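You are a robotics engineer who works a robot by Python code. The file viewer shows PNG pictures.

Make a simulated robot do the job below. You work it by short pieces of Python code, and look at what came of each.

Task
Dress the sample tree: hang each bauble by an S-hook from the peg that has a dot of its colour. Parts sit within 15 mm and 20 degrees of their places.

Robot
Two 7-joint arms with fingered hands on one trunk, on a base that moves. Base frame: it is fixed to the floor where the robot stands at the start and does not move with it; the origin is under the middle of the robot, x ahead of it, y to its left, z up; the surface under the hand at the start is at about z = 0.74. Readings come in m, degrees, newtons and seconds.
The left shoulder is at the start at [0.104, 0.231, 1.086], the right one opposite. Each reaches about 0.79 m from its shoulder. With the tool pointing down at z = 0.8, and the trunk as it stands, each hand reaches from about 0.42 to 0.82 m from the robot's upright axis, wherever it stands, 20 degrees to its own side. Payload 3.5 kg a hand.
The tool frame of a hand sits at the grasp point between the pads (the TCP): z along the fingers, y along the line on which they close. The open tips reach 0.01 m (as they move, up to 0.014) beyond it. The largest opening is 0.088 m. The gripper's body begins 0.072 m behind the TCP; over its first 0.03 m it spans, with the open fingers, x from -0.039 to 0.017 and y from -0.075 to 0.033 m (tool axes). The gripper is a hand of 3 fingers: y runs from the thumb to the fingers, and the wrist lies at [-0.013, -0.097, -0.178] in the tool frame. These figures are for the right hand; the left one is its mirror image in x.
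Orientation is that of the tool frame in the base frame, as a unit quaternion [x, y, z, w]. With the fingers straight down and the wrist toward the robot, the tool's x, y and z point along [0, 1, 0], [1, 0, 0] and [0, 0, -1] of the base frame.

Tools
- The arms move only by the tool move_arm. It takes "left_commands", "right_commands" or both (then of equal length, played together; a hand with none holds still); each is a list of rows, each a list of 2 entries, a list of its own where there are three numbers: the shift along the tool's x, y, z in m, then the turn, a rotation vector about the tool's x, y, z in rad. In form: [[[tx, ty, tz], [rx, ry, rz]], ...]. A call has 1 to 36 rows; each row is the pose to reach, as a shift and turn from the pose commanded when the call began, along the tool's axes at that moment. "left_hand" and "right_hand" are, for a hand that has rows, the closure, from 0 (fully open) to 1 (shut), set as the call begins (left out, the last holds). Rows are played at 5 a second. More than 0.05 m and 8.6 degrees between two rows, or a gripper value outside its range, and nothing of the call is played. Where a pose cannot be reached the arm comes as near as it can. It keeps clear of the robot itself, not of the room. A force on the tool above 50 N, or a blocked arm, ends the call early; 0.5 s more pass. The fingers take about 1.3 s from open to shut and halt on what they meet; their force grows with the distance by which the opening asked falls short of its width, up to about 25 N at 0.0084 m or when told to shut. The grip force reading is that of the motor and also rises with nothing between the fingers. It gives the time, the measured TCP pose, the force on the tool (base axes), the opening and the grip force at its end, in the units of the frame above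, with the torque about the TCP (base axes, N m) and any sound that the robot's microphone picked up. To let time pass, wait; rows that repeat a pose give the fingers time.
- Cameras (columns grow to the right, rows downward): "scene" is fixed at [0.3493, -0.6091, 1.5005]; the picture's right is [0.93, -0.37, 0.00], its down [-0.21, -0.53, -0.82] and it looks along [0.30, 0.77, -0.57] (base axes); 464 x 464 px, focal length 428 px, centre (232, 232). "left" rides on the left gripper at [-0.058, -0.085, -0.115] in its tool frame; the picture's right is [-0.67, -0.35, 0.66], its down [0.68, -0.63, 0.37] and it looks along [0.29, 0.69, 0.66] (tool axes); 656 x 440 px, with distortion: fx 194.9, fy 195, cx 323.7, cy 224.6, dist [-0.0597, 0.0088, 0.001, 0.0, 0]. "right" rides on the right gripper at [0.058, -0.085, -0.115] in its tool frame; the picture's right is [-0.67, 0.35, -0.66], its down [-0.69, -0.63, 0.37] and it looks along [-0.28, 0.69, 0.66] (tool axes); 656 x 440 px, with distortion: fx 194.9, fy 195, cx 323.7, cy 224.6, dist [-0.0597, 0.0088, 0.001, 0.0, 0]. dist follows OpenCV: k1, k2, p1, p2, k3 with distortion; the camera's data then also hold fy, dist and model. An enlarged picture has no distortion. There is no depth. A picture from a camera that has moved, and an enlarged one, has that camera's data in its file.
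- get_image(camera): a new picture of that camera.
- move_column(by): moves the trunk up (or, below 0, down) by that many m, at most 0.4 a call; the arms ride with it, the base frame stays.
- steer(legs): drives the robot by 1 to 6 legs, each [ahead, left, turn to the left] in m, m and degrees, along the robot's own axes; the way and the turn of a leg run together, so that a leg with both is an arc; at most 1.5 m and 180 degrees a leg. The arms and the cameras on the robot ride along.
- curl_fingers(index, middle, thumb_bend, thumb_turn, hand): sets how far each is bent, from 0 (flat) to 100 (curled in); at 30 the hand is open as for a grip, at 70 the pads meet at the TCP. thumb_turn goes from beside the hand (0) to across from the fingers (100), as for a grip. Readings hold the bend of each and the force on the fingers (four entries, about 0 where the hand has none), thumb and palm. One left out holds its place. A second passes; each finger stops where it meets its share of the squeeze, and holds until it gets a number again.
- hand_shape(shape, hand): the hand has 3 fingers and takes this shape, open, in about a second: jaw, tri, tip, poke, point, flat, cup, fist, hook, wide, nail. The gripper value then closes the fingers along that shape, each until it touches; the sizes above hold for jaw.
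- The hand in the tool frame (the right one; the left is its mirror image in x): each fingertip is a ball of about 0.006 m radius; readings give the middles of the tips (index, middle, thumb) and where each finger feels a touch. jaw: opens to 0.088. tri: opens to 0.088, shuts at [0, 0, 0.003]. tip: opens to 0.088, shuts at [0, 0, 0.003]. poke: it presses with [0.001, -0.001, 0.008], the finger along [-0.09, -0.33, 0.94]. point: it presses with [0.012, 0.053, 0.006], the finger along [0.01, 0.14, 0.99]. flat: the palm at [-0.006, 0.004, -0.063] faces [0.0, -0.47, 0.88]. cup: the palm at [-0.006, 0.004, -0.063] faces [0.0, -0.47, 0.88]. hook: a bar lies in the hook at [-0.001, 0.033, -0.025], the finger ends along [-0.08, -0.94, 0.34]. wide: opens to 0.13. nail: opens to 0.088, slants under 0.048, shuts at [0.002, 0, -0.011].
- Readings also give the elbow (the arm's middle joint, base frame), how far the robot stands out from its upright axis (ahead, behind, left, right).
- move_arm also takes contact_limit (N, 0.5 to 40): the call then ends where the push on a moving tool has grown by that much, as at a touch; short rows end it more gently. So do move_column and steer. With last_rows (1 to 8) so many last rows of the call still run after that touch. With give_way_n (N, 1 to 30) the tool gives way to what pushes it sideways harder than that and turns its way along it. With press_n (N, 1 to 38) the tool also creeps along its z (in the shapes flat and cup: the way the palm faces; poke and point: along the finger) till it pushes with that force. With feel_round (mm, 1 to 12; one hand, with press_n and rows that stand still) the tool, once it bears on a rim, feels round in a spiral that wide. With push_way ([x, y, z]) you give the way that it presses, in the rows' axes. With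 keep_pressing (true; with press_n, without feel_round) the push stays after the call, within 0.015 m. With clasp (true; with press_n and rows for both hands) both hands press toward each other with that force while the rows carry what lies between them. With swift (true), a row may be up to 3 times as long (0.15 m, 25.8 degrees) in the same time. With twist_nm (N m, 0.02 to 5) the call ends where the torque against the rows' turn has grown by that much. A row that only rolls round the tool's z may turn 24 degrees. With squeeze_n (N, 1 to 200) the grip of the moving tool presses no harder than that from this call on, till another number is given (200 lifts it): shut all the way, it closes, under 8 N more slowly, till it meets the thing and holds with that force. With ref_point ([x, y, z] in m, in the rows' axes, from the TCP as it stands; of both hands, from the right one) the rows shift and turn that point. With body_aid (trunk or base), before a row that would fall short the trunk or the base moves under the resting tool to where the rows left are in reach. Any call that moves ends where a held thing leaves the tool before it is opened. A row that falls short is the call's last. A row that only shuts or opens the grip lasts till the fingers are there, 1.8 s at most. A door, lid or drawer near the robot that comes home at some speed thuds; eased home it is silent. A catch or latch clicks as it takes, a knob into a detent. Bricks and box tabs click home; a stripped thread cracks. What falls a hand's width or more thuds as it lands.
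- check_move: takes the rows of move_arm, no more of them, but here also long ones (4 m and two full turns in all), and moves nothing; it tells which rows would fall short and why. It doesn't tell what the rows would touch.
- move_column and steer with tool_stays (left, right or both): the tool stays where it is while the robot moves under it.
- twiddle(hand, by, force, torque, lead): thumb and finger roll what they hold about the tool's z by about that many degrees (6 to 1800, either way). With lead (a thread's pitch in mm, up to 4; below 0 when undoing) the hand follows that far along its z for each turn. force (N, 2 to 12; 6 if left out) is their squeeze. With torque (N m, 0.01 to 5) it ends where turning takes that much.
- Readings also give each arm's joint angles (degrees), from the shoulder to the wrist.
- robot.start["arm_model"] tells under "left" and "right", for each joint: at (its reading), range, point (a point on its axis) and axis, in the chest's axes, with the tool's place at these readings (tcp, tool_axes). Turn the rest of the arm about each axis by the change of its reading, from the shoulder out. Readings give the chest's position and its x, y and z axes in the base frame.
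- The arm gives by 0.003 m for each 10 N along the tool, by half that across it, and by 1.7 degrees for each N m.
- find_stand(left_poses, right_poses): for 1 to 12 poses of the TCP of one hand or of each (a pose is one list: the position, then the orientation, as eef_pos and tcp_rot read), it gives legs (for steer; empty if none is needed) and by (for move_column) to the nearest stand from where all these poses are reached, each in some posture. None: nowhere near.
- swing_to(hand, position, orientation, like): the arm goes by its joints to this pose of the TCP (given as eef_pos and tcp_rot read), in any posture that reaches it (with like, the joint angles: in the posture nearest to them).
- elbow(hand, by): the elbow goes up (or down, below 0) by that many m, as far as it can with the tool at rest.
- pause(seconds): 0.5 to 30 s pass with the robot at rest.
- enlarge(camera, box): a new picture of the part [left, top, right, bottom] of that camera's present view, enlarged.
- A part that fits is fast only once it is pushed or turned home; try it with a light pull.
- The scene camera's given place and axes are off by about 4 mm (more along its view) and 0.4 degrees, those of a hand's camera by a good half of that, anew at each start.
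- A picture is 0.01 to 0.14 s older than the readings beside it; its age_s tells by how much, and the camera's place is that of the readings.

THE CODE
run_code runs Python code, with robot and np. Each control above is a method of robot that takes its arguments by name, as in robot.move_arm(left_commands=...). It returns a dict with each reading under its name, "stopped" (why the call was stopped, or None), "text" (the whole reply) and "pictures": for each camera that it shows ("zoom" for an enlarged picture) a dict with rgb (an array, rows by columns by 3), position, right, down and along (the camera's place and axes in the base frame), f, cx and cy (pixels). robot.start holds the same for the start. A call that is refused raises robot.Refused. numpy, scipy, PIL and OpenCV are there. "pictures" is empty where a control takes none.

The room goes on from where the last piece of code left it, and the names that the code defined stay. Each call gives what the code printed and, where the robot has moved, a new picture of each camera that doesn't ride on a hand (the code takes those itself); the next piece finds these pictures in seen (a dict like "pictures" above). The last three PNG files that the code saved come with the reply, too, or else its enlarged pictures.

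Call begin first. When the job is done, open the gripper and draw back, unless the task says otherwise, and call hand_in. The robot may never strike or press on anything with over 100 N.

Request:
begin()

```text
The code runs in /workdir/runs/start0.
clock: 0.0
left_eef_pos: [0.514, 0.1502, 1.2102]
left_tcp_rot: [0.707, 0.707, -0.001, -0.001]
left_contact_force: [-1.1, -0.1, 0.2]
left_moment: [0.01, 0.02, 0.04]
left_opening: 0.0873
left_gripper_force: 0.0
left_shape: jaw
left_bend: [30.0, 30.0, 30.0, 97.0]
left_finger forces: [0.0, 0.0, 0.1, 0.0, 0.0, 0.1]
left_fingertips: [[-0.0051, 0.049, 0.002], [0.0089, 0.05, 0.0035], [-0.0003, -0.0491, 0.0006]]
left_joint angles: [132.0, 66.8, -66.3, 95.1, 134.6, -122.4, 100.9]
left_elbow: [0.3069, 0.3894, 1.2513]
right_eef_pos: [0.3772, -0.1512, 1.2792]
right_tcp_rot: [0.707, 0.707, -0.001, -0.001]
right_contact_force: [-0.6, -0.8, 0.3]
right_moment: [0.01, -0.01, 0.03]
right_opening: 0.0875
right_gripper_force: 0.1
right_shape: jaw
right_bend: [30.0, 30.0, 30.0, 97.0]
right_finger forces: [0.1, 0.0, 0.0, 0.0, 0.1, 0.0]
right_fingertips: [[0.005, 0.0487, 0.0018], [-0.009, 0.0495, 0.0029], [0.0001, -0.0502, 0.0011]]
right_joint angles: [155.2, 73.5, -72.6, 102.6, -119.9, 136.3, -164.5]
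right_elbow: [0.2261, -0.4001, 1.3059]
trunk travel left (down, up): [-0.15, 0.305]
robot x, y, heading: [-0.0027, 0.0004, -0.0]
stands out: [0.578, 0.261, 0.456, 0.469]
chest position: [0.0471, 0.0003, 1.066]
chest axes: [[0.9695, 0.0, -0.2452], [0.0, 1.0, 0.0], [0.2452, 0.0, 0.9695]]
at 0 s; pictures: scene
```

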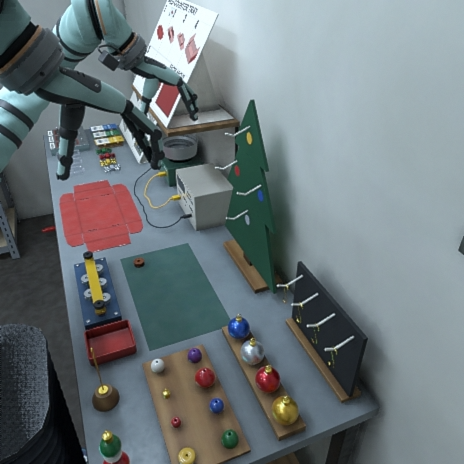

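```python
from PIL import Image
import json
print(robot.start.keys())
print(robot.start['arm_model'])
def save(p,name,scale=1):
    im=Image.fromarray(p['rgb'].astype(np.uint8))
    if scale!=1: im=im.resize((int(im.width*scale),int(im.height*scale)),Image.LANCZOS)
    im.save(name)
def caminfo(p): return {k:(np.round(v,4).tolist() if isinstance(v,(list,np.ndarray)) else v) for k,v in p.items() if k!='rgb'}
z1=robot.enlarge(camera='scene',box=[200,90,310,300]); 
z2=robot.enlarge(camera='scene',box=[260,255,380,385]); 
z3=robot.enlarge(camera='scene',box=[200,305,330,445]); 
for z in (z1,z2,z3): print(caminfo(z['pictures']['zoom']), z['pictures']['zoom']['rgb'].shape)
print(caminfo(robot.start['pictures']['scene']))
```

```text
dict_keys(['stopped', 'text', 'clock', 'left_eef_pos', 'left_tcp_rot', 'left_contact_force', 'left_moment', 'left_opening', 'left_gripper_force', 'left_shape', 'left_bend', 'left_finger forces', 'left_fingertips', 'left_joint angles', 'left_elbow', 'right_eef_pos', 'right_tcp_rot', 'right_contact_force', 'right_moment', 'right_opening', 'right_gripper_force', 'right_shape', 'right_bend', 'right_finger forces', 'right_fingertips', 'right_joint angles', 'right_elbow', 'trunk travel left (down, up)', 'robot x, y, heading', 'stands out', 'chest position', 'chest axes', 'pictures', 'arm_model'])
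{'left': {'at': [131.95, 66.85, -66.29, 95.13, 134.58, -122.37, 100.85], 'range': [[-66.0, 170.0], [-23.0, 147.0], [-147.0, 147.0], [2.0, 144.0], [-164.0, 164.0], [-164.0, 164.0], [-172.0, 172.0]], 'point': [[0.0361, 0.173, 0.0005], [0.0508, 0.2306, 0.0323], [0.0941, 0.2848, 0.0902], [0.2022, 0.3885, 0.2412], [0.2354, 0.3266, 0.3066], [0.2751, 0.1627, 0.4034], [0.318, 0.1627, 0.369]], 'axis': [[0.001, -0.9554, -0.2955], [-0.671, -0.2197, 0.7082], [-0.4792, -0.6003, -0.6403], [0.8419, -0.1081, -0.5287], [-0.2043, 0.8429, -0.4977], [-0.922, 0.1622, -0.3517], [-0.7808, 0.0001, 0.6248]], 'slides': [False, False, False, False, False, False, False], 'tcp': [0.413, 0.15, 0.2551], 'tool_axes': [[-0.0006, 1.0, -0.0008], [0.9689, 0.0007, 0.2476], [0.2476, -0.0007, -0.9689]]}, 'right': {'at': [155.21, 73.47, -72.6, 102.6, -119.91, 136.29, -164.51], 'range': [[-66.0, 170.0], [-23.0, 147.0], [-147.0, 147.0], [2.0, 144.0], [-164.0, 164.0], [-164.0, 164.0], [-172.0, 172.0]], 'point': [[0.0361, -0.173, 0.0005], [0.0443, -0.2291, 0.0369], [0.0651, -0.2875, 0.1026], [0.1153, -0.4017, 0.2749], [0.1229, -0.3348, 0.3432], [0.1243, -0.164, 0.436], [0.1673, -0.1639, 0.4016]], 'axis': [[-0.001, -0.9553, 0.2956], [0.9092, -0.1239, -0.3974], [0.2302, -0.6457, 0.728], [-0.9713, -0.107, 0.2123], [0.0075, 0.8787, 0.4773], [0.2448, 0.8349, -0.493], [0.7803, 0.001, -0.6255]], 'slides': [False, False, False, False, False, False, False], 'tcp': [0.2621, -0.1511, 0.2876], 'tool_axes': [[-0.0009, 1.0, 0.0004], [0.9691, 0.0008, 0.2467], [0.2467, 0.0006, -0.9691]]}}
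{'position': [0.3493, -0.6091, 1.5005], 'right': [0.931, -0.3651, 0.0], 'down': [-0.2077, -0.5297, -0.8223], 'along': [0.3003, 0.7656, -0.569], 'f': 946.5, 'cx': 181.2, 'cy': 313.8, 'age_s': 0.042} (464, 464, 3)
{'position': [0.3493, -0.6091, 1.5005], 'right': [0.931, -0.3651, 0.0], 'down': [-0.2077, -0.5297, -0.8223], 'along': [0.3003, 0.7656, -0.569], 'f': 1529.0, 'cx': -82.1, 'cy': -82.1, 'age_s': 0.042} (464, 464, 3)
{'position': [0.3493, -0.6091, 1.5005], 'right': [0.931, -0.3651, 0.0], 'down': [-0.2077, -0.5297, -0.8223], 'along': [0.3003, 0.7656, -0.569], 'f': 1419.8, 'cx': 122.6, 'cy': -241.9, 'age_s': 0.042} (464, 464, 3)
{'position': [0.3493, -0.6091, 1.5005], 'right': [0.931, -0.3651, 0.0], 'down': [-0.2077, -0.5297, -0.8223], 'along': [0.3003, 0.7656, -0.569], 'f': 428.4, 'cx': 232.0, 'cy': 232.0, 'age_s': 0.042}
at 0 s; pictures: 002_zoom.png, 003_zoom.png, 004_zoom.png
```

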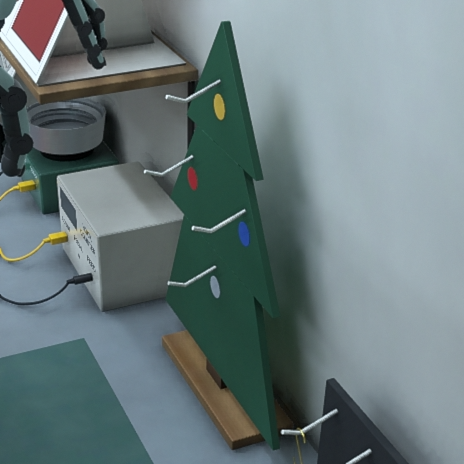

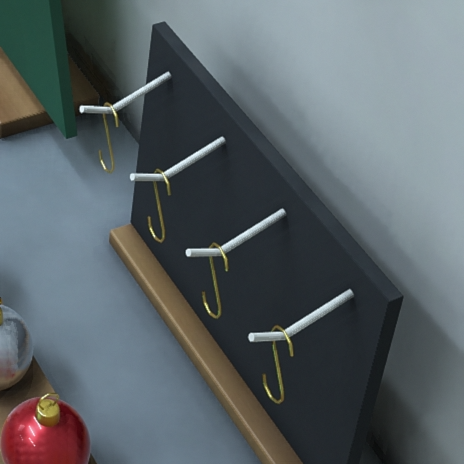

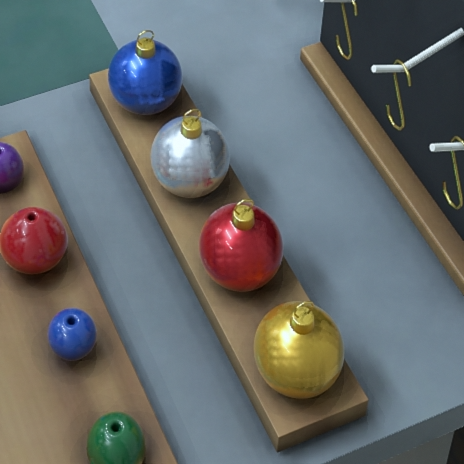

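```python
l=robot.get_image(camera='left'); r=robot.get_image(camera='right')
print(l.keys()); print(caminfo(l['pictures']['left'])); print(caminfo(r['pictures']['right']))
save(l['pictures']['left'],'l.png',1.5); save(r['pictures']['right'],'r.png',1.5)
```

```text
dict_keys(['stopped', 'text', 'taken', 'pictures'])
{'position': [0.4278, 0.0911, 1.3244], 'right': [-0.3497, -0.6704, -0.6544], 'down': [-0.6292, 0.6855, -0.3661], 'along': [0.6941, 0.2838, -0.6616], 'f': 194.9, 'cx': 323.7, 'cy': 224.6, 'fy': 195.0, 'dist': [-0.0597, 0.0088, 0.001, 0.0, 0.0], 'model': 'radial', 'age_s': 0.041}
{'position': [0.2907, -0.0918, 1.3952], 'right': [0.3521, -0.6694, 0.6541], 'down': [-0.6303, -0.6863, -0.3629], 'along': [0.6918, -0.2846, -0.6636], 'f': 194.9, 'cx': 323.7, 'cy': 224.6, 'fy': 195.0, 'dist': [-0.0597, 0.0088, 0.001, 0.0, 0.0], 'model': 'radial', 'age_s': 0.042}
at 0 s; pictures: l.png, r.png
```

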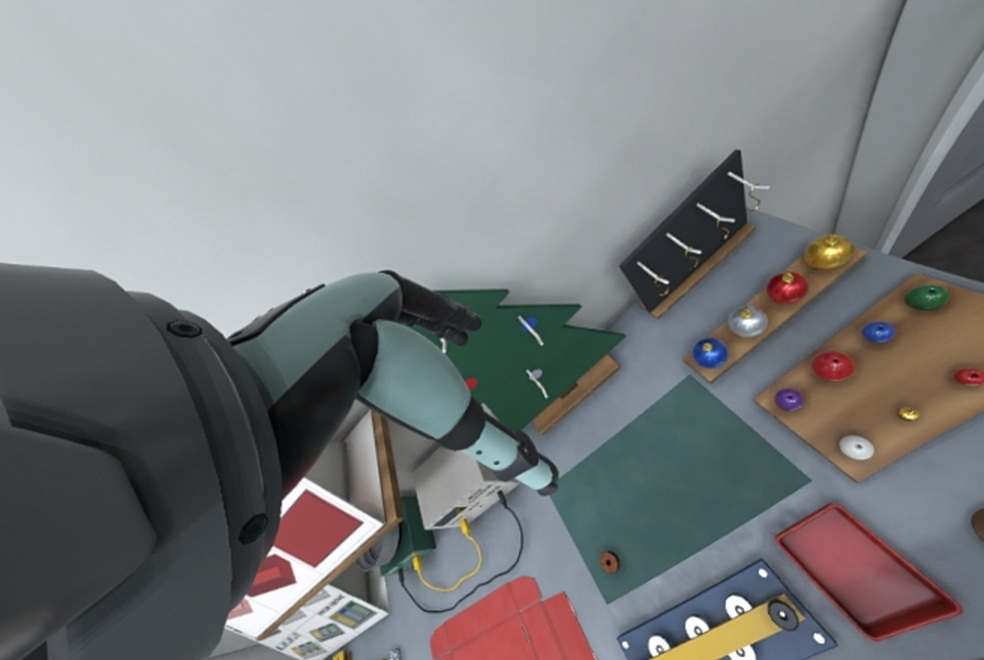

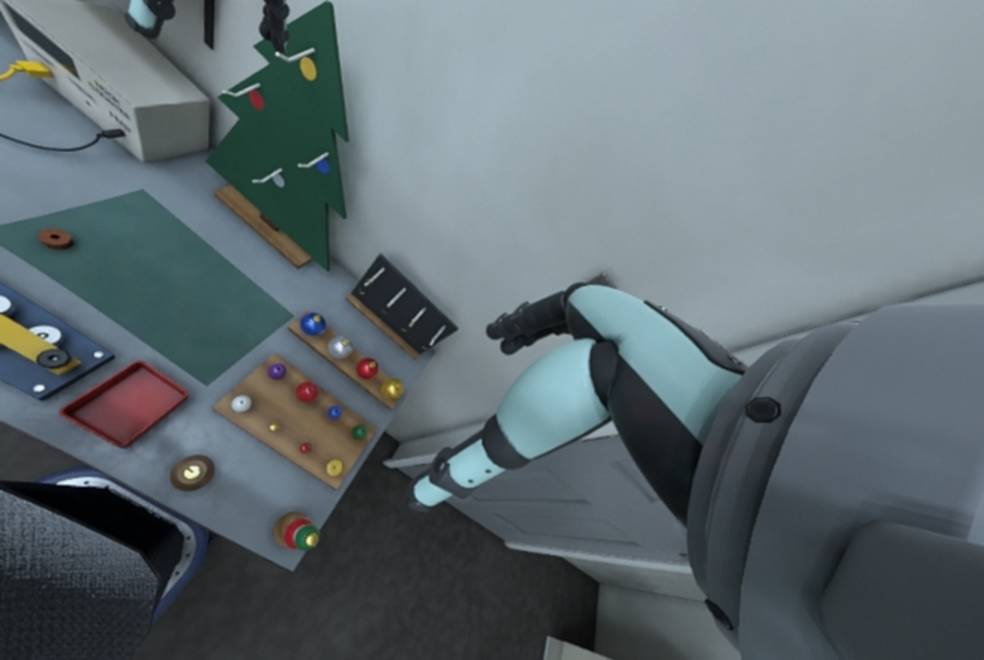

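```python
import cv2, pickle
from scipy.spatial.transform import Rotation as Rot
from PIL import ImageDraw
np.set_printoptions(precision=4,suppress=True,linewidth=160)
PIC={}
def zoom(cam,box,name=None):
    z=robot.enlarge(camera=cam,box=[float(b) for b in box])['pictures']['zoom']
    if name: PIC[name]=z
    return z
def ray(p,u,v):
    if p.get('dist') is not None:
        K=np.array([[p['f'],0,p['cx']],[0,p.get('fy',p['f']),p['cy']],[0,0,1]])
        x,y=cv2.undistortPointsIter(np.array([[[u,v]]],float),K,np.array(p['dist']),None,None,(3,100,1e-9))[0,0]
    else:
        x,y=(u-p['cx'])/p['f'],(v-p['cy'])/p.get('fy',p['f'])
    d=np.array(p['along'])+x*np.array(p['right'])+y*np.array(p['down'])
    return np.array(p['position'],float),d/np.linalg.norm(d)
def proj(p,X):
    X=np.array(X,float); d=X-np.array(p['position'])
    z=d@np.array(p['along']); x=d@np.array(p['right'])/z; y=d@np.array(p['down'])/z
    if p.get('dist') is not None:
        k1,k2,p1,p2,k3=p['dist']; r2=x*x+y*y; s=1+k1*r2+k2*r2**2+k3*r2**3
        x,y=x*s+2*p1*x*y+p2*(r2+2*x*x), y*s+p1*(r2+2*y*y)+2*p2*x*y
    return np.stack([p['cx']+p['f']*x,p['cy']+p.get('fy',p['f'])*y],-1)
def tri(obs):
    A=np.zeros((3,3));b=np.zeros(3);R=[]
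    for p,u,v in obs:
        o,d=ray(p,u,v);M=np.eye(3)-np.outer(d,d);A+=M;b+=M@o;R.append((o,M))
    X=np.linalg.solve(A,b)
    return X,[round(float(np.linalg.norm(M@(X-o))),4) for o,M in R]
def onplane(p,u,v,ax=2,val=0.74):
    o,d=ray(p,u,v); return o+d*(val-o[ax])/d[ax]
def montage(ps,name,cols=2):
    ims=[p['rgb'] if isinstance(p,dict) else p for p in ps]
    h=max(i.shape[0] for i in ims);w=max(i.shape[1] for i in ims)
    rows=(len(ims)+cols-1)//cols
    M=np.zeros((h*rows,w*cols,3),np.uint8)
    for k,i in enumerate(ims): M[(k//cols)*h:(k//cols)*h+i.shape[0],(k%cols)*w:(k%cols)*w+i.shape[1]]=i
    Image.fromarray(M).save(name)
a=zoom('scene',[272,275,312,315],'sh1'); b=zoom('scene',[315,332,355,372],'sh4')
c=zoom('scene',[220,306,260,346],'sb1'); d=zoom('scene',[265,388,305,428],'sb4')
montage([a,b,c,d],'m.png')
print(caminfo(a))
e=zoom('right',[225,160,315,250],'r_rack'); f=zoom('right',[185,195,275,285],'r_baub'); g=zoom('left',[405,95,525,215],'l_rack'); h=zoom('left',[450,140,580,270],'l_baub')
print(caminfo(e),e['rgb'].shape)
montage([e,f,g,h],'m2.png')
```

```text
{'position': [0.3493, -0.6091, 1.5005], 'right': [0.931, -0.3651, 0.0], 'down': [-0.2077, -0.5297, -0.8223], 'along': [0.3003, 0.7656, -0.569], 'f': 4969.2, 'cx': -464.0, 'cy': -498.8, 'age_s': 0.042}
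{'position': [0.2907, -0.0918, 1.3952], 'right': [0.3521, -0.6694, 0.6541], 'down': [-0.6303, -0.6863, -0.3629], 'along': [0.6918, -0.2846, -0.6636], 'f': 941.1, 'cx': 592.7, 'cy': 319.4, 'age_s': 0.042} (444, 656, 3)
at 0 s; pictures: m.png, m2.png
```

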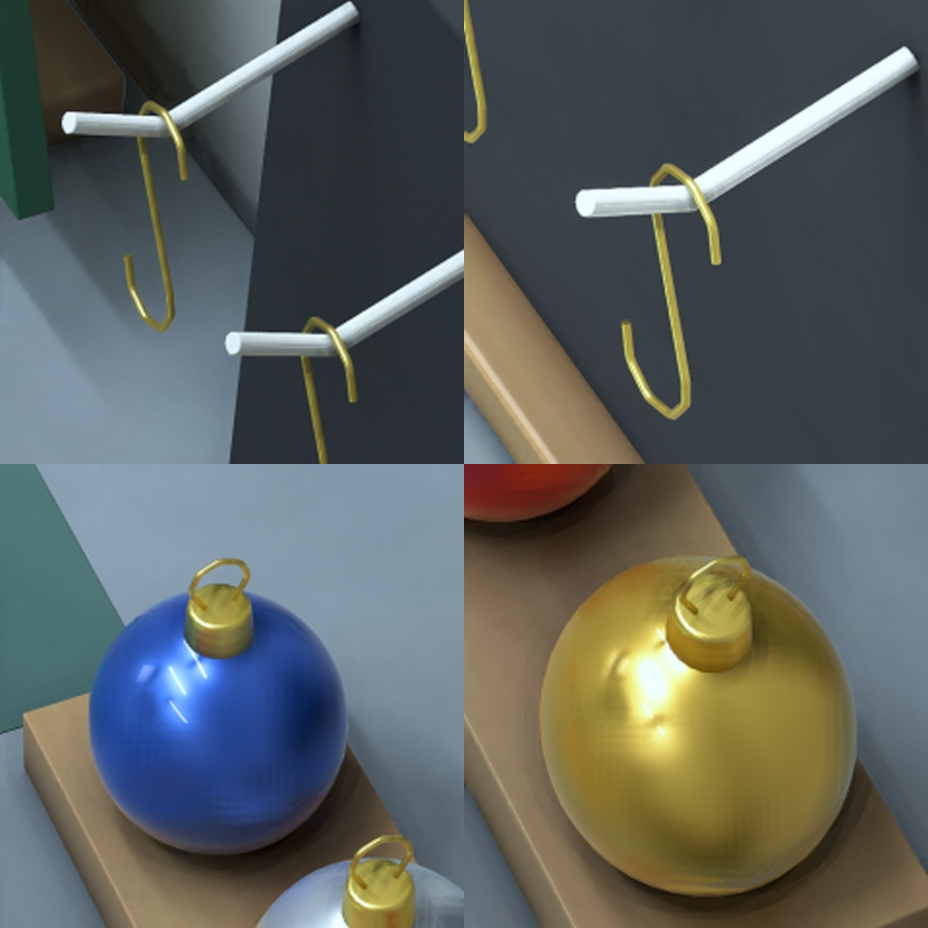

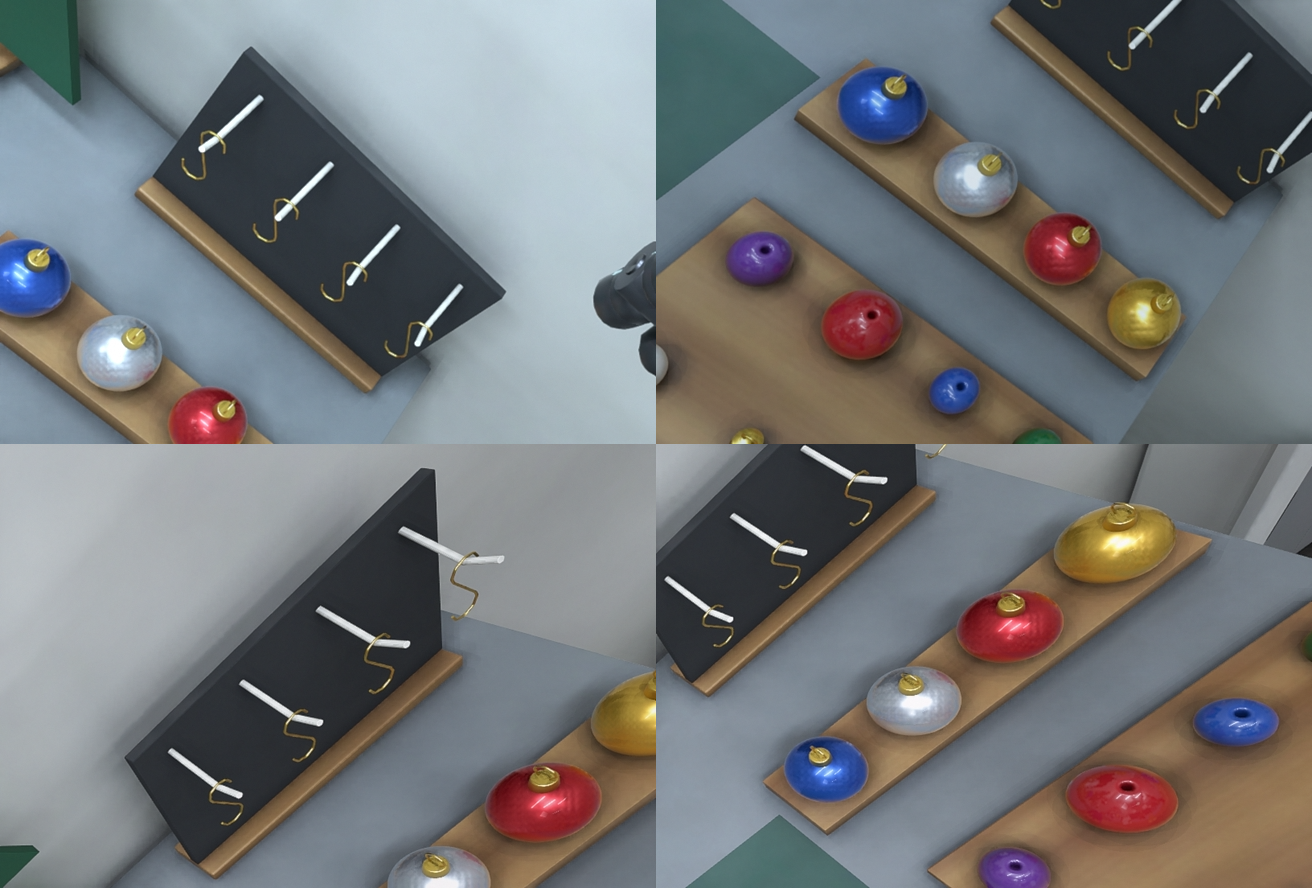

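```python
S2=z2['pictures']['zoom'];S3=z3['pictures']['zoom'];S1=z1['pictures']['zoom']
tips=[[(83,109),(202,150),(239,351)],[(133,177),(279,217),(320,278)],[(189,252),(350,283),(407,201)],[(252,338),(418,344),(501,115)]]
roots=[[(168,75),(260,98),(171,307)],[(222,140),(331,164),(243,239)],[(283,212),(397,227),(319,165)],[(350,293),(460,287),(402,86)]]
for L in (tips,roots):
    for t in L: print(tri([(p,*uv) for p,uv in zip((S2,e,g),t)]))
caps=[[(146,43),(896-656,85),(820-656,755-444)],[(191,121),(990-656,163),(910-656,682-444)],[(243,212),(1081-656,234),(1011-656,602-444)],[(302,315),(1163-656,301),(1121-656,514-444)]]
cent=[[(145,77),(883-656,105),(826-656,770-444)],[(190,157),(975-656,179),(913-656,701-444)],[(241,247),(1062-656,248),(1010-656,626-444)],[(299,350),(1144-656,314),(1114-656,544-444)]]
for L in (caps,cent):
    for t in L: print(tri([(p,*uv) for p,uv in zip((S3,f,h),t)]))
e2=zoom('right',[130,0,250,140],'r_tree'); g2=zoom('left',[280,180,420,300],'l_tree')
montage([e2,g2],'m2.png')
```

```text
(array([ 0.6766, -0.0238,  0.8991]), [0.0075, 0.008, 0.0008])
(array([ 0.678 , -0.0835,  0.8994]), [0.0066, 0.0069, 0.0007])
(array([ 0.6791, -0.1431,  0.8986]), [0.0069, 0.0072, 0.0003])
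(array([ 0.6809, -0.2032,  0.8981]), [0.0062, 0.0069, 0.0008])
(array([ 0.733 , -0.0223,  0.9062]), [0.0072, 0.0075, 0.0009])
(array([ 0.7344, -0.082 ,  0.906 ]), [0.0068, 0.0068, 0.0006])
(array([ 0.7363, -0.1418,  0.9055]), [0.0067, 0.0071, 0.0008])
(array([ 0.7376, -0.2017,  0.9052]), [0.0064, 0.007, 0.0007])
(array([ 0.5977, -0.0029,  0.8147]), [0.0072, 0.008, 0.0009])
(array([ 0.5992, -0.0736,  0.8145]), [0.0069, 0.0087, 0.0019])
(array([ 0.6013, -0.1455,  0.8139]), [0.006, 0.0075, 0.0016])
(array([ 0.6031, -0.2169,  0.8129]), [0.0055, 0.0075, 0.0022])
(array([ 0.5975, -0.0029,  0.7831]), [0.007, 0.0077, 0.0008])
(array([ 0.5994, -0.0741,  0.7822]), [0.0066, 0.0078, 0.0014])
(array([ 0.6009, -0.1458,  0.7821]), [0.0064, 0.0074, 0.0012])
(array([ 0.6027, -0.2177,  0.7812]), [0.0062, 0.0075, 0.0014])
at 0 s; pictures: m2.png
```

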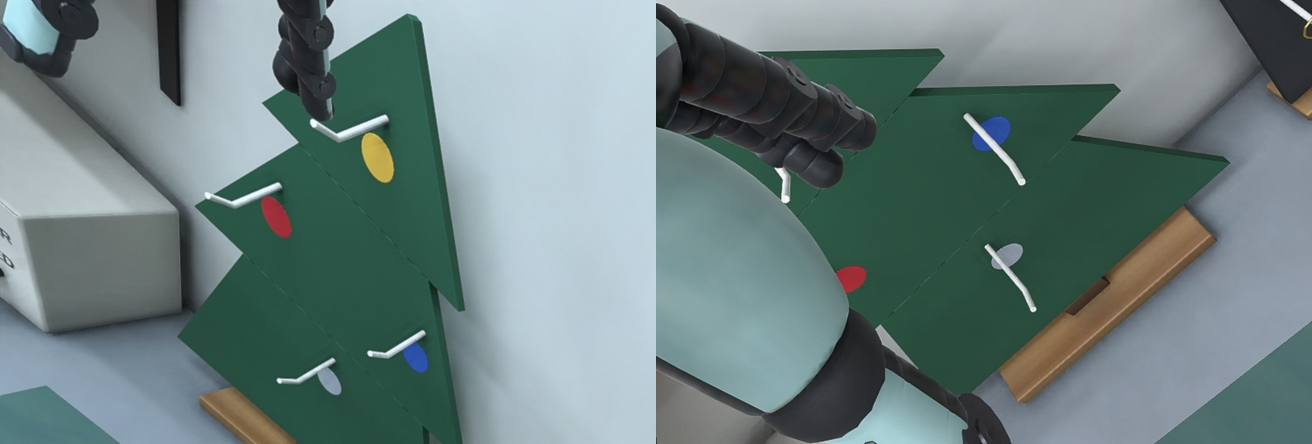

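```python
T={'gold':[[(168,98),(314,123)],[(187,100),(338,137)],[(219,82),(386,119)]],
'red':[[(146,172),(208,196)],[(161,174),(233,204)],[(191,157),(279,187)]],
'blue':[[(194,229),(371,354),(366,182)],[(210,231),(388,355),(357,166)],[(244,212),(424,333),(311,117)]],
'silver':[[(169,283),(279,381),(377,309)],[(184,285),(299,381),(369,292)],[(215,268),(333,361),(331,246)]]}
for k in T:
    for t in T[k]: print(k,tri([(p,*uv) for p,uv in zip((S1,e2,g2),t)]))
# hook 4 shape on plane x
P=PIC['sh4']
pts=[(716,263),(712,225),(697,187),(668,166),(654,182),(657,215),(686,380),(685,402),(673,415),(650,398),(629,360),(627,322)]
tip=onplane(P,586-464,203,2,0.898);print(tip)
for u,v in pts: print(onplane(P,u-464,v,0,tip[0]+0.016)-tip)
sc=robot.start['pictures']['scene']
for nm,uv in dict(tabFL=(68,230),tabF=(85,460),tabBR=(379,410),boxFR=(192,231),boxBR=(222,225),treeb=(257,292)).items(): print(nm,onplane(sc,*uv))
```

```text
gold (array([0.6637, 0.2356, 1.1323]), [0.007, 0.007])
gold (array([0.684 , 0.2358, 1.126 ]), [0.0081, 0.0081])
gold (array([0.7193, 0.235 , 1.1411]), [0.0073, 0.0073])
red (array([0.6592, 0.3004, 1.0209]), [0.0084, 0.0084])
red (array([0.6766, 0.2989, 1.0159]), [0.0084, 0.0084])
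red (array([0.7135, 0.2993, 1.0299]), [0.0085, 0.0085])
blue (array([0.6582, 0.1569, 1.0248]), [0.0081, 0.0074, 0.0016])
blue (array([0.6758, 0.1566, 1.019 ]), [0.0079, 0.0065, 0.0017])
blue (array([0.7143, 0.1583, 1.0322]), [0.0077, 0.007, 0.0016])
silver (array([0.6551, 0.2236, 0.9208]), [0.0088, 0.0089, 0.0013])
silver (array([0.6736, 0.2235, 0.9142]), [0.0082, 0.0073, 0.001])
silver (array([0.7122, 0.2254, 0.9264]), [0.0085, 0.0088, 0.0015])
[ 0.6879 -0.1992  0.898 ]
[ 0.016  -0.0127 -0.0066]
[ 0.016  -0.0102 -0.0007]
[ 0.016  -0.0052  0.0025]
[ 0.016   0.0021 -0.0008]
[ 0.016   0.0045 -0.0071]
[ 0.016   0.0024 -0.0124]
[ 0.016  -0.0116 -0.0355]
[ 0.016  -0.0124 -0.0399]
[ 0.016  -0.0103 -0.0455]
[ 0.016  -0.0044 -0.0485]
[ 0.016   0.0022 -0.0469]
[ 0.016   0.0044 -0.0402]
tabFL [0.2751 0.6125 0.74  ]
tabF [ 0.2513 -0.149   0.74  ]
tabBR [ 0.7948 -0.2582  0.74  ]
boxFR [0.6361 0.465  0.74  ]
boxBR [0.7353 0.4624 0.74  ]
treeb [0.7112 0.1358 0.74  ]
at 0 s; pictures: none, as the robot has not moved
```

```python
import time
AM=robot.start['arm_model']
ST={k:v for k,v in robot.start.items() if k not in('pictures','arm_model')}
def upd(r):
    for k,v in r.items():
        if k not in ('pictures',): ST[k]=v
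    return r
def pose(h): return np.array(ST[h+'_eef_pos'],float),Rot.from_quat(ST[h+'_tcp_rot']).as_matrix()
def chest(): return np.array(ST['chest position']),np.array(ST['chest axes']).T
def fk(h,q,ch=None,pts=False):
    m=AM[h]; R=np.eye(3); t=np.zeros(3); P=[];A=[]
    for i in range(7):
        a=np.array(m['axis'][i]);a=a/np.linalg.norm(a);p=np.array(m['point'][i])
        P.append(R@p+t);A.append(R@a)
        Ri=Rot.from_rotvec(a*np.radians(q[i]-m['at'][i])).as_matrix()
        t=R@(p-Ri@p)+t; R=R@Ri
    cp,cR=ch or chest()
    pos=cp+cR@(R@np.array(m['tcp'])+t); Rt=cR@R@np.array(m['tool_axes']).T
    if pts: return pos,Rt,np.array([cp+cR@p for p in P]),np.array([cR@a for a in A])
    return pos,Rt
for h in ('left','right'):
    print(fk(h,ST[h+'_joint angles'],pts=True),pose(h))
def ik(h,pos,R,q0,ch=None,it=60,margin=4):
    q=np.array(q0,float);rg=np.array(AM[h]['range']);lo=rg[:,0]+margin;hi=rg[:,1]-margin
    for k in range(it):
        p,Rc,P,A=fk(h,q,ch,True)
        e=np.r_[pos-p,0.2*Rot.from_matrix(R@Rc.T).as_rotvec()]
        if np.linalg.norm(e)<2e-4: break
        J=np.r_[np.cross(A,p-P).T,0.2*A.T]
        for _ in range(3):
            dq=np.degrees(J.T@np.linalg.solve(J@J.T+1e-4*np.eye(6),e))
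            blk=((q<=lo+1e-6)&(dq<0))|((q>=hi-1e-6)&(dq>0))
            if not blk.any(): break
            J[:,blk]=0
        dq*=min(1,20/np.abs(dq).max()); q=np.clip(q+dq,lo,hi)
    return q,np.linalg.norm(e)
def frame(z,y):
    z=np.array(z,float);z/=np.linalg.norm(z);y=np.array(y,float);y=y-z*(y@z);y/=np.linalg.norm(y)
    return np.c_[np.cross(y,z),y,z]
def quat(R): return Rot.from_matrix(R).as_quat().tolist()
def iks(h,pos,R,n=25,ch=None,seed=0):
    rng=np.random.default_rng(seed);rg=np.array(AM[h]['range']);out=[]
    for k in range(n):
        q,e=ik(h,np.array(pos),R,rng.uniform(rg[:,0],rg[:,1]),ch)
        if e<1e-3:
            mg=np.minimum(q-rg[:,0],rg[:,1]-q).min(); out.append((mg,q,fk(h,q,ch,True)[2][3]))
    out.sort(key=lambda t:-t[0]); return out
t0=time.time()
for nm,R in dict(front=frame([1,0,0],[0,-1,0]),front2=frame([1,0,0],[0,1,0]),side=frame([0.3,0.86,-0.51],[1,0,0]),frontdown=frame([1,0,-0.5],[0,-1,0]),fr3=frame([1,0,0],[0,0,-1]),fr4=frame([1,0,0],[0,0,1])).items():
  for h in ('right','left'):
    for p in ([0.697,-0.1,0.875],[0.68,0.23,1.0]):
        o=iks(h,p,R,12); print(nm,h,p,len(o),[(round(m),q.round().astype(int).tolist(),el.round(2).tolist()) for m,q,el in o[:1]])
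print(time.time()-t0)
```

```text
(array([0.51  , 0.15  , 1.2123]), array([[-0.0009,  1.0001,  0.0027],
       [ 1.    ,  0.0008, -0.0007],
       [-0.0007,  0.0027, -1.0001]]), array([[0.0822, 0.1733, 1.0576],
       [0.1043, 0.2309, 1.0849],
       [0.1605, 0.285 , 1.1304],
       [0.3023, 0.3885, 1.2505],
       [0.3505, 0.3266, 1.3057],
       [0.4126, 0.1627, 1.3899],
       [0.4458, 0.1627, 1.346 ]]), array([[-0.0715, -0.9553, -0.2867],
       [-0.4776, -0.2195,  0.8507],
       [-0.6219, -0.5995, -0.5039],
       [ 0.6869, -0.1084, -0.7187],
       [-0.3195,  0.8431, -0.4325],
       [-0.9799,  0.1629, -0.1151],
       [-0.604 ,  0.0001,  0.797 ]])) (array([0.514 , 0.1502, 1.2102]), array([[ 0.    ,  1.    , -0.0028],
       [ 1.    ,  0.    ,  0.    ],
       [ 0.    , -0.0028, -1.    ]]))
(array([ 0.3717, -0.151 ,  1.2805]), array([[-0.0003,  1.    ,  0.0012],
       [ 1.    ,  0.0003,  0.0011],
       [ 0.0012,  0.0012, -1.    ]]), array([[ 0.0822, -0.1727,  1.0576],
       [ 0.0991, -0.2288,  1.0909],
       [ 0.1354, -0.2872,  1.1495],
       [ 0.2262, -0.4015,  1.3042],
       [ 0.2504, -0.3347,  1.3685],
       [ 0.2746, -0.1639,  1.4582],
       [ 0.3078, -0.1638,  1.4143]]), array([[ 0.0715, -0.9553,  0.2868],
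       [ 0.7839, -0.124 , -0.6084],
       [ 0.4015, -0.6461,  0.6491],
       [-0.8896, -0.1069,  0.444 ],
       [ 0.1247,  0.8785,  0.4612],
       [ 0.1166,  0.8351, -0.5377],
       [ 0.6028,  0.0011, -0.7979]])) (array([ 0.3772, -0.1512,  1.2792]), array([[ 0.    ,  1.    , -0.0028],
       [ 1.    ,  0.    ,  0.    ],
       [ 0.    , -0.0028, -1.    ]]))
front right [0.697, -0.1, 0.875] 2 [(37, [69, 16, -60, 68, 5, -119, -135], [0.36, -0.24, 0.9])]
front right [0.68, 0.23, 1.0] 0 []
front left [0.697, -0.1, 0.875] 3 [(7, [51, -16, -5, 70, -156, 23, 49], [0.26, 0.12, 0.84])]
front left [0.68, 0.23, 1.0] 7 [(43, [43, 42, -3, 101, 82, -40, -98], [0.26, 0.41, 0.88])]
front2 right [0.697, -0.1, 0.875] 4 [(49, [88, 53, -98, 91, -47, -43, 71], [0.37, -0.39, 1.04])]
front2 right [0.68, 0.23, 1.0] 1 [(4, [76, -19, -16, 56, -9, -29, -57], [0.32, -0.07, 0.93])]
front2 left [0.697, -0.1, 0.875] 0 []
front2 left [0.68, 0.23, 1.0] 4 [(35, [76, 49, -63, 101, 33, -129, -133], [0.36, 0.38, 1.0])]
side right [0.697, -0.1, 0.875] 9 [(21, [54, 40, -31, 86, -143, 34, -116], [0.31, -0.38, 0.9])]
side right [0.68, 0.23, 1.0] 7 [(9, [120, 12, -103, 57, -155, 34, -29], [0.39, -0.13, 1.13])]
side left [0.697, -0.1, 0.875] 0 []
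side left [0.68, 0.23, 1.0] 1 [(4, [131, 46, -123, 93, -160, 91, -152], [0.37, 0.3, 1.22])]
frontdown right [0.697, -0.1, 0.875] 5 [(15, [120, 18, -129, 74, -149, 96, -1], [0.4, -0.17, 1.13])]
frontdown right [0.68, 0.23, 1.0] 0 []
frontdown left [0.697, -0.1, 0.875] 1 [(15, [62, -8, -10, 71, 31, -54, -68], [0.31, 0.14, 0.87])]
frontdown left [0.68, 0.23, 1.0] 8 [(48, [62, 65, -28, 96, 96, -46, -67], [0.29, 0.47, 1.01])]
fr3 right [0.697, -0.1, 0.875] 4 [(6, [114, 40, -116, 92, -158, 60, 96], [0.4, -0.29, 1.14])]
fr3 right [0.68, 0.23, 1.0] 0 []
fr3 left [0.697, -0.1, 0.875] 3 [(17, [111, 6, -103, 54, -147, 68, 78], [0.39, 0.12, 1.08])]
fr3 left [0.68, 0.23, 1.0] 6 [(19, [134, 65, -128, 106, -142, 46, 85], [0.32, 0.39, 1.23])]
fr4 right [0.697, -0.1, 0.875] 1 [(7, [43, -16, 18, 66, -29, 44, -16], [0.23, -0.14, 0.81])]
fr4 right [0.68, 0.23, 1.0] 0 []
fr4 left [0.697, -0.1, 0.875] 0 []
fr4 left [0.68, 0.23, 1.0] 4 [(17, [40, -6, 21, 96, 126, -16, -126], [0.24, 0.19, 0.8])]
17.304521560668945
at 0 s; pictures: none, as the robot has not moved
```

```python
from scipy.spatial.transform import Slerp
def rows_path(h,wps,step=0.035,astep=6.5,hold=0):
    p0,R0=pose(h); rows=[]; pc,Rc=p0,R0
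    for p,R in wps:
        p=np.array(p,float); R=Rc if R is None else R
        rv=Rot.from_matrix(R@Rc.T).as_rotvec()
        n=max(1,int(np.ceil(max(np.linalg.norm(p-pc)/step,np.degrees(np.linalg.norm(rv))/astep))))
        for i in range(1,n+1):
            pi=pc+(p-pc)*i/n; Ri=Rot.from_rotvec(rv*i/n).as_matrix()@Rc
            rows.append([(R0.T@(pi-p0)).tolist(),Rot.from_matrix(R0.T@Ri).as_rotvec().tolist()])
        pc,Rc=p,R
    rows+= [rows[-1]]*hold
    return rows
def brief(h,r=None):
    p,R=pose(h)
    print(h,'pos',p,'z',R[:,2].round(3),'y',R[:,1].round(3),'F',ST[h+'_contact_force'],'open',ST[h+'_opening'],'grip',ST[h+'_gripper_force'],'q',ST[h+'_joint angles'],'stopped',ST.get('stopped'),'t',ST.get('clock'))
def go(h,wps,step=0.035,astep=6.5,hold=0,grip=None,quiet=False,**kw):
    rows=rows_path(h,wps,step,astep,hold)
    assert len(rows)<=36,len(rows)
    a={h+'_commands':rows}
    if grip is not None: a[h+'_hand']=grip
    r=upd(robot.move_arm(**a,**kw))
    if not quiet:
        brief(h); print('   err',(pose(h)[0]-np.array(wps[-1][0])).round(4))
    return r
def chk(h,wps,step=0.035,astep=6.5):
    r=robot.check_move(**{h+'_commands':rows_path(h,wps,step,astep)}); print(r['text']); return r
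def img(cam,name=None):
    p=robot.get_image(camera=cam)['pictures'][cam]
    if cam!='scene': p['tcp']=pose(cam)
    if name: PIC[name]=p
    return p
RR=frame([0.6,0,-0.8],[1,0,0])
chk('right',[([0.54,-0.15,0.95],RR)])
```

```text
right hand would fall short: row 9, 10, 11 (row 9: joint 4, 5 at its end (1 is at the shoulder); short by 0.017 m and 2.0 degrees; another posture of the arm reaches the last pose; with body_aid the robot looks for a place from which the rows are in reach)
right fingertips at the last pose, as now bent (base frame): [[0.578, -0.145, 0.98], [0.58, -0.159, 0.979], [0.499, -0.15, 0.921]]
at 0 s; pictures: scene
```

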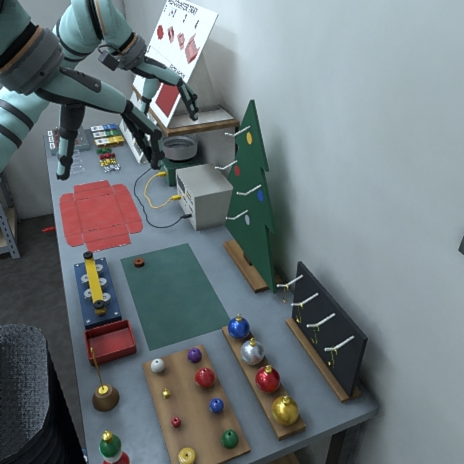

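```python
def show(h,p,R,n=25,k=4,ch=None):
    o=iks(h,p,R,n,ch)
    for m,q,el in o[:k]: print('  ',round(m),q.round().astype(int).tolist(),el.round(2).tolist())
    return o
print('right');o=show('right',[0.54,-0.15,0.97],RR,40,10)
print('left');o=show('left',[0.54,0.15,0.97],RR,40,10)
```

```text
right
   7 [40, 6, -8, 137, 22, -109, 50] [0.25, -0.24, 0.8]
   7 [40, 7, -8, 137, 23, -109, 50] [0.25, -0.24, 0.8]
   7 [44, 23, -16, 137, 31, -113, 69] [0.27, -0.32, 0.83]
   7 [44, 26, -17, 137, 32, -114, 73] [0.28, -0.33, 0.83]
   7 [52, 44, -29, 137, 40, -114, 94] [0.3, -0.4, 0.9]
   6 [55, 48, -32, 138, 147, 114, -157] [0.3, -0.41, 0.92]
   6 [59, 53, -38, 138, 150, 113, -150] [0.31, -0.43, 0.95]
   5 [121, 69, -110, 139, 46, -97, 147] [0.32, -0.41, 1.19]
   5 [113, 71, -101, 139, 47, -100, 143] [0.32, -0.42, 1.17]
   4 [39, -19, 3, 137, 10, -99, 20] [0.22, -0.12, 0.81]
left
   7 [40, 3, -7, 137, 21, -108, 46] [0.25, 0.23, 0.8]
   7 [40, 7, -8, 137, 22, -109, 50] [0.25, 0.24, 0.8]
   7 [44, 22, -16, 137, 30, -113, 69] [0.27, 0.32, 0.83]
   7 [44, 25, -17, 137, 32, -114, 72] [0.28, 0.33, 0.83]
   7 [52, 44, -29, 137, 40, -114, 94] [0.3, 0.4, 0.9]
   6 [55, 48, -32, 138, 147, 114, -157] [0.3, 0.41, 0.92]
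   6 [59, 53, -38, 138, 149, 113, -150] [0.31, 0.43, 0.95]
   5 [121, 69, -110, 139, 46, -98, 147] [0.32, 0.41, 1.19]
   5 [113, 70, -102, 139, 47, -100, 143] [0.32, 0.42, 1.17]
   4 [39, -19, 3, 137, 10, -99, 20] [0.22, 0.12, 0.81]
at 0 s; pictures: none, as the robot has not moved
```

```python
r=upd(robot.move_column(by=0.13)); print(r['text'])
print('right');o=show('right',[0.54,-0.15,0.99],RR,40,12)
```

```text
clock: 2.1
left_eef_pos: [0.5144, 0.1485, 1.338]
left_tcp_rot: [0.706, 0.708, -0.001, 0.001]
left_contact_force: [-0.2, 0.1, 0.6]
left_moment: [0.01, -0.01, 0.0]
left_opening: 0.0873
left_gripper_force: 0.0
left_shape: jaw
left_bend: [30.0, 30.0, 30.0, 97.0]
left_finger forces: [0.1, 0.0, 0.1, 0.0, 0.0, 0.0]
left_fingertips: [[-0.0051, 0.049, 0.002], [0.0089, 0.05, 0.0035], [-0.0003, -0.0491, 0.0006]]
left_joint angles: [124.8, 61.9, -76.2, 86.6, 127.7, -108.1, 87.7]
left_elbow: [0.2561, 0.3744, 1.4048]
right_eef_pos: [0.3764, -0.1518, 1.4083]
right_tcp_rot: [0.707, 0.707, -0.001, 0.002]
right_contact_force: [-0.8, -1.2, 0.1]
right_moment: [0.0, 0.02, -0.01]
right_opening: 0.0876
right_gripper_force: 0.2
right_shape: jaw
right_bend: [30.0, 30.0, 30.0, 97.0]
right_finger forces: [0.0, 0.1, 0.1, 0.0, 0.0, 0.0]
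right_fingertips: [[0.005, 0.0487, 0.0018], [-0.009, 0.0495, 0.0029], [0.0001, -0.0502, 0.0011]]
right_joint angles: [145.5, 71.1, -81.1, 99.2, -112.4, 121.0, -160.6]
right_elbow: [0.1732, -0.3972, 1.4521]
trunk travel left (down, up): [-0.28, 0.175]
robot x, y, heading: [-0.0027, 0.0004, -0.0]
stands out: [0.579, 0.261, 0.44, 0.462]
chest position: [-0.0016, 0.0007, 1.204]
chest axes: [[0.9963, 0.0, -0.0854], [0.0, 1.0, 0.0], [0.0854, 0.0, 0.9963]]
right
code6:37: RuntimeWarning: divide by zero encountered in scalar divide
  dq*=min(1,20/np.abs(dq).max()); q=np.clip(q+dq,lo,hi)
   25 [20, 12, -17, 119, 4, -73, 49] [0.15, -0.29, 0.92]
   24 [31, 36, -37, 120, 10, -82, 83] [0.2, -0.39, 0.99]
   23 [88, 56, -107, 121, 26, -93, 148] [0.31, -0.4, 1.23]
   23 [63, 57, -76, 121, 20, -91, 124] [0.27, -0.43, 1.14]
   21 [29, 34, -34, 120, 143, 81, -147] [0.19, -0.38, 0.98]
   17 [95, 54, -115, 121, 27, -93, 155] [0.32, -0.38, 1.26]
   12 [100, 51, -121, 120, 29, -93, 160] [0.32, -0.37, 1.27]
   10 [16, -13, -2, 119, 3, -64, 16] [0.11, -0.16, 0.92]
   9 [16, -14, -1, 119, 3, -64, 15] [0.11, -0.16, 0.92]
   4 [16, -19, 2, 119, 3, -62, 8] [0.11, -0.14, 0.93]
   4 [16, -19, 2, 119, 3, -62, 8] [0.11, -0.14, 0.93]
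   4 [16, -7, -5, 119, 147, 66, 168] [0.12, -0.19, 0.91]
at 2 s; pictures: scene
```

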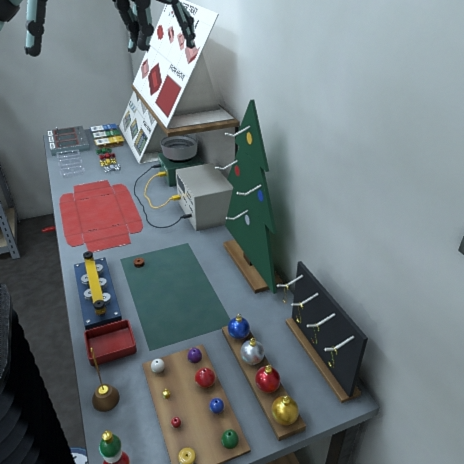

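```python
try:
    r=upd(robot.swing_to(hand='right',position=[0.52,-0.22,1.16],orientation=quat(RR),like=[50,40,-45,120,20,-100,90])); brief('right'); print(ST['right_elbow'],ST['chest position'])
    chk('right',[([0.55,-0.15,0.96],RR)])
except robot.Refused as ex: print(ex)
```

```text
right pos [ 0.5214 -0.2191  1.1611] z [ 0.599  0.004 -0.801] y [0.801 0.003 0.599] F [0.0, 0.5, 0.4] open 0.0878 grip 0.1 q [57.6, 73.5, -39.7, 133.9, 50.0, -89.7, 101.0] stopped None t 6.8
[0.2162, -0.4925, 1.193] [-0.0023, -0.0015, 1.2061]
every row is in reach
right fingertips at the last pose, as now bent (base frame): [[0.59, -0.146, 0.987], [0.591, -0.16, 0.987], [0.51, -0.151, 0.928]]
at 7 s; pictures: scene
```

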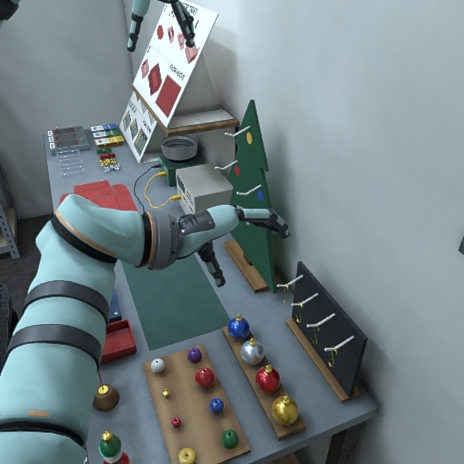

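```python
p,R=pose('right')
r=go('right',[(p,R)],hold=7,grip=0.9)
print(ST['right_fingertips'],ST['right_bend'])
sc=img('scene'); u,v=proj(sc,p)
a=zoom('scene',[u-45,v-50,u+25,v+20])
c=img('right'); u,v=proj(c,p); print(u,v)
b=zoom('right',[u-50,v-40,u+70,v+40])
montage([a,b],'m.png'); save(c,'r.png',1.5)
```

```text
right pos [ 0.5215 -0.2191  1.1609] z [ 0.599  0.004 -0.801] y [0.801 0.003 0.599] F [1.0, 0.1, 0.2] open 0.0075 grip 0.0 q [57.6, 73.5, -39.7, 133.9, 50.0, -89.7, 101.0] stopped None t 9.8
   err [ 0.0001  0.     -0.0002]
[[0.0053, 0.0098, 0.0037], [-0.0087, 0.0097, 0.0033], [-0.0007, -0.011, 0.0032]] [65.0, 66.0, 66.0, 100.0]
315.66003761458325 259.39862226530454
at 10 s; pictures: scene, m.png, r.png
```

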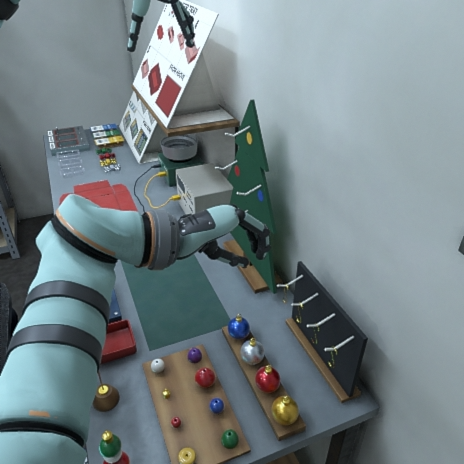

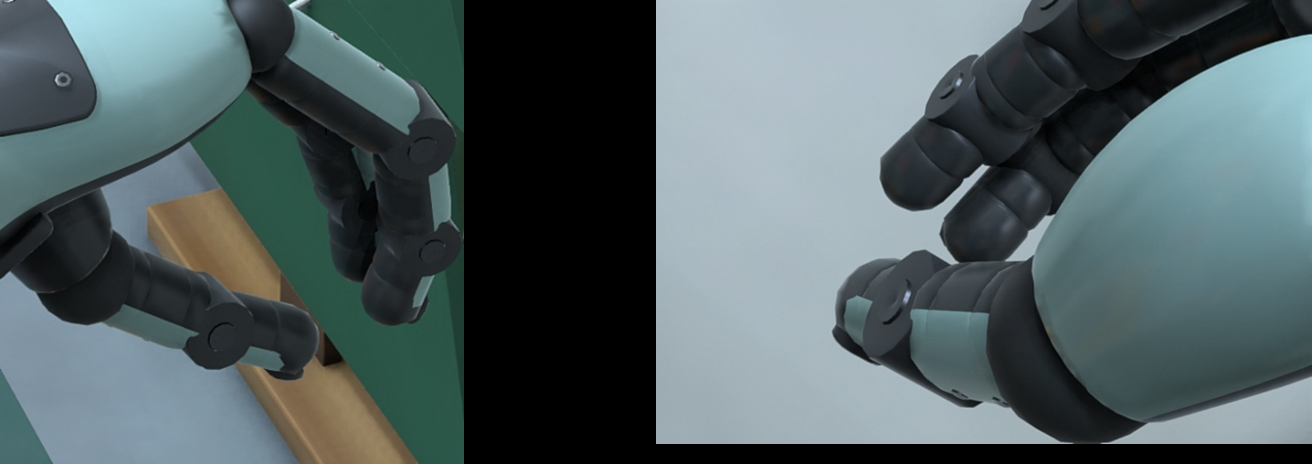

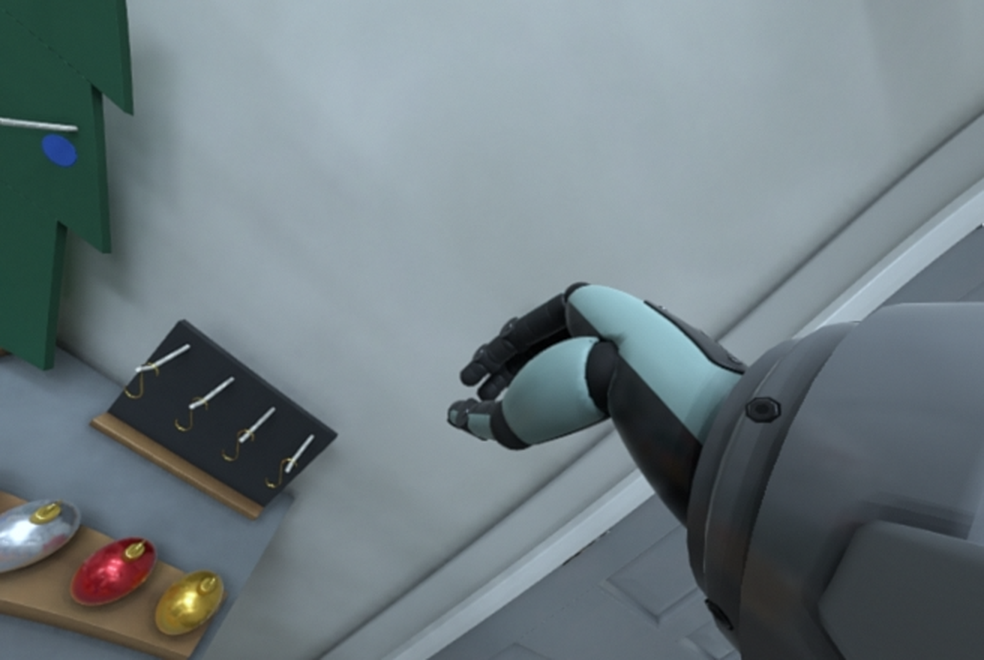

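```python
def zat(cam,X,half=37,name=None,base=None):
    b=base or img(cam); u,v=proj(b,X)
    H,W=b['rgb'].shape[:2]
    hw=half*(656/444 if cam!='scene' else 1)
    if not(0<=u<W and 0<=v<H): return None
    u=np.clip(u,hw,W-hw);v=np.clip(v,half,H-half)
    z=zoom(cam,[u-hw,v-half,u+hw,v+half],name); z['cam']=cam
    if cam!='scene': z['tcp']=pose(cam)
    return z
r=go('right',[([0.60,-0.17,0.905],RR)])
c=img('right'); save(c,'r.png',1.5)
HK0=[np.array([0.695,-0.024-0.06*i,0.875]) for i in range(4)]
zs=[zat('right',X,37,f'rA_h{i}',c) for i,X in enumerate(HK0)]
montage(zs,'m.png'); print([caminfo(z)['f'] for z in zs]); print(caminfo(zs[0]))
```

```text
right pos [ 0.5998 -0.1714  0.903 ] z [ 0.597 -0.003 -0.802] y [ 0.802 -0.004  0.597] F [0.1, 0.6, -0.4] open 0.0075 grip 0.1 q [45.0, 45.3, -60.7, 98.4, -0.9, -66.8, 108.2] stopped None t 12.4
   err [-0.0002 -0.0014 -0.002 ]
[1052.3, 1113.5, 1149.7, 1153.9]
{'position': [0.462, -0.1116, 0.9451], 'right': [-0.1162, -0.6701, 0.7331], 'down': [-0.2866, -0.6842, -0.6708], 'along': [0.951, -0.288, -0.1125], 'f': 1052.3, 'cx': 1047.7, 'cy': 641.0, 'age_s': 0.024, 'cam': 'right', 'tcp': (array([ 0.5998, -0.1714,  0.903 ]), array([[ 0.0045,  0.8021,  0.5971],
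       [ 1.    , -0.0036, -0.0027],
       [-0.    ,  0.5971, -0.8021]]))}
at 12 s; pictures: scene, r.png, m.png
```

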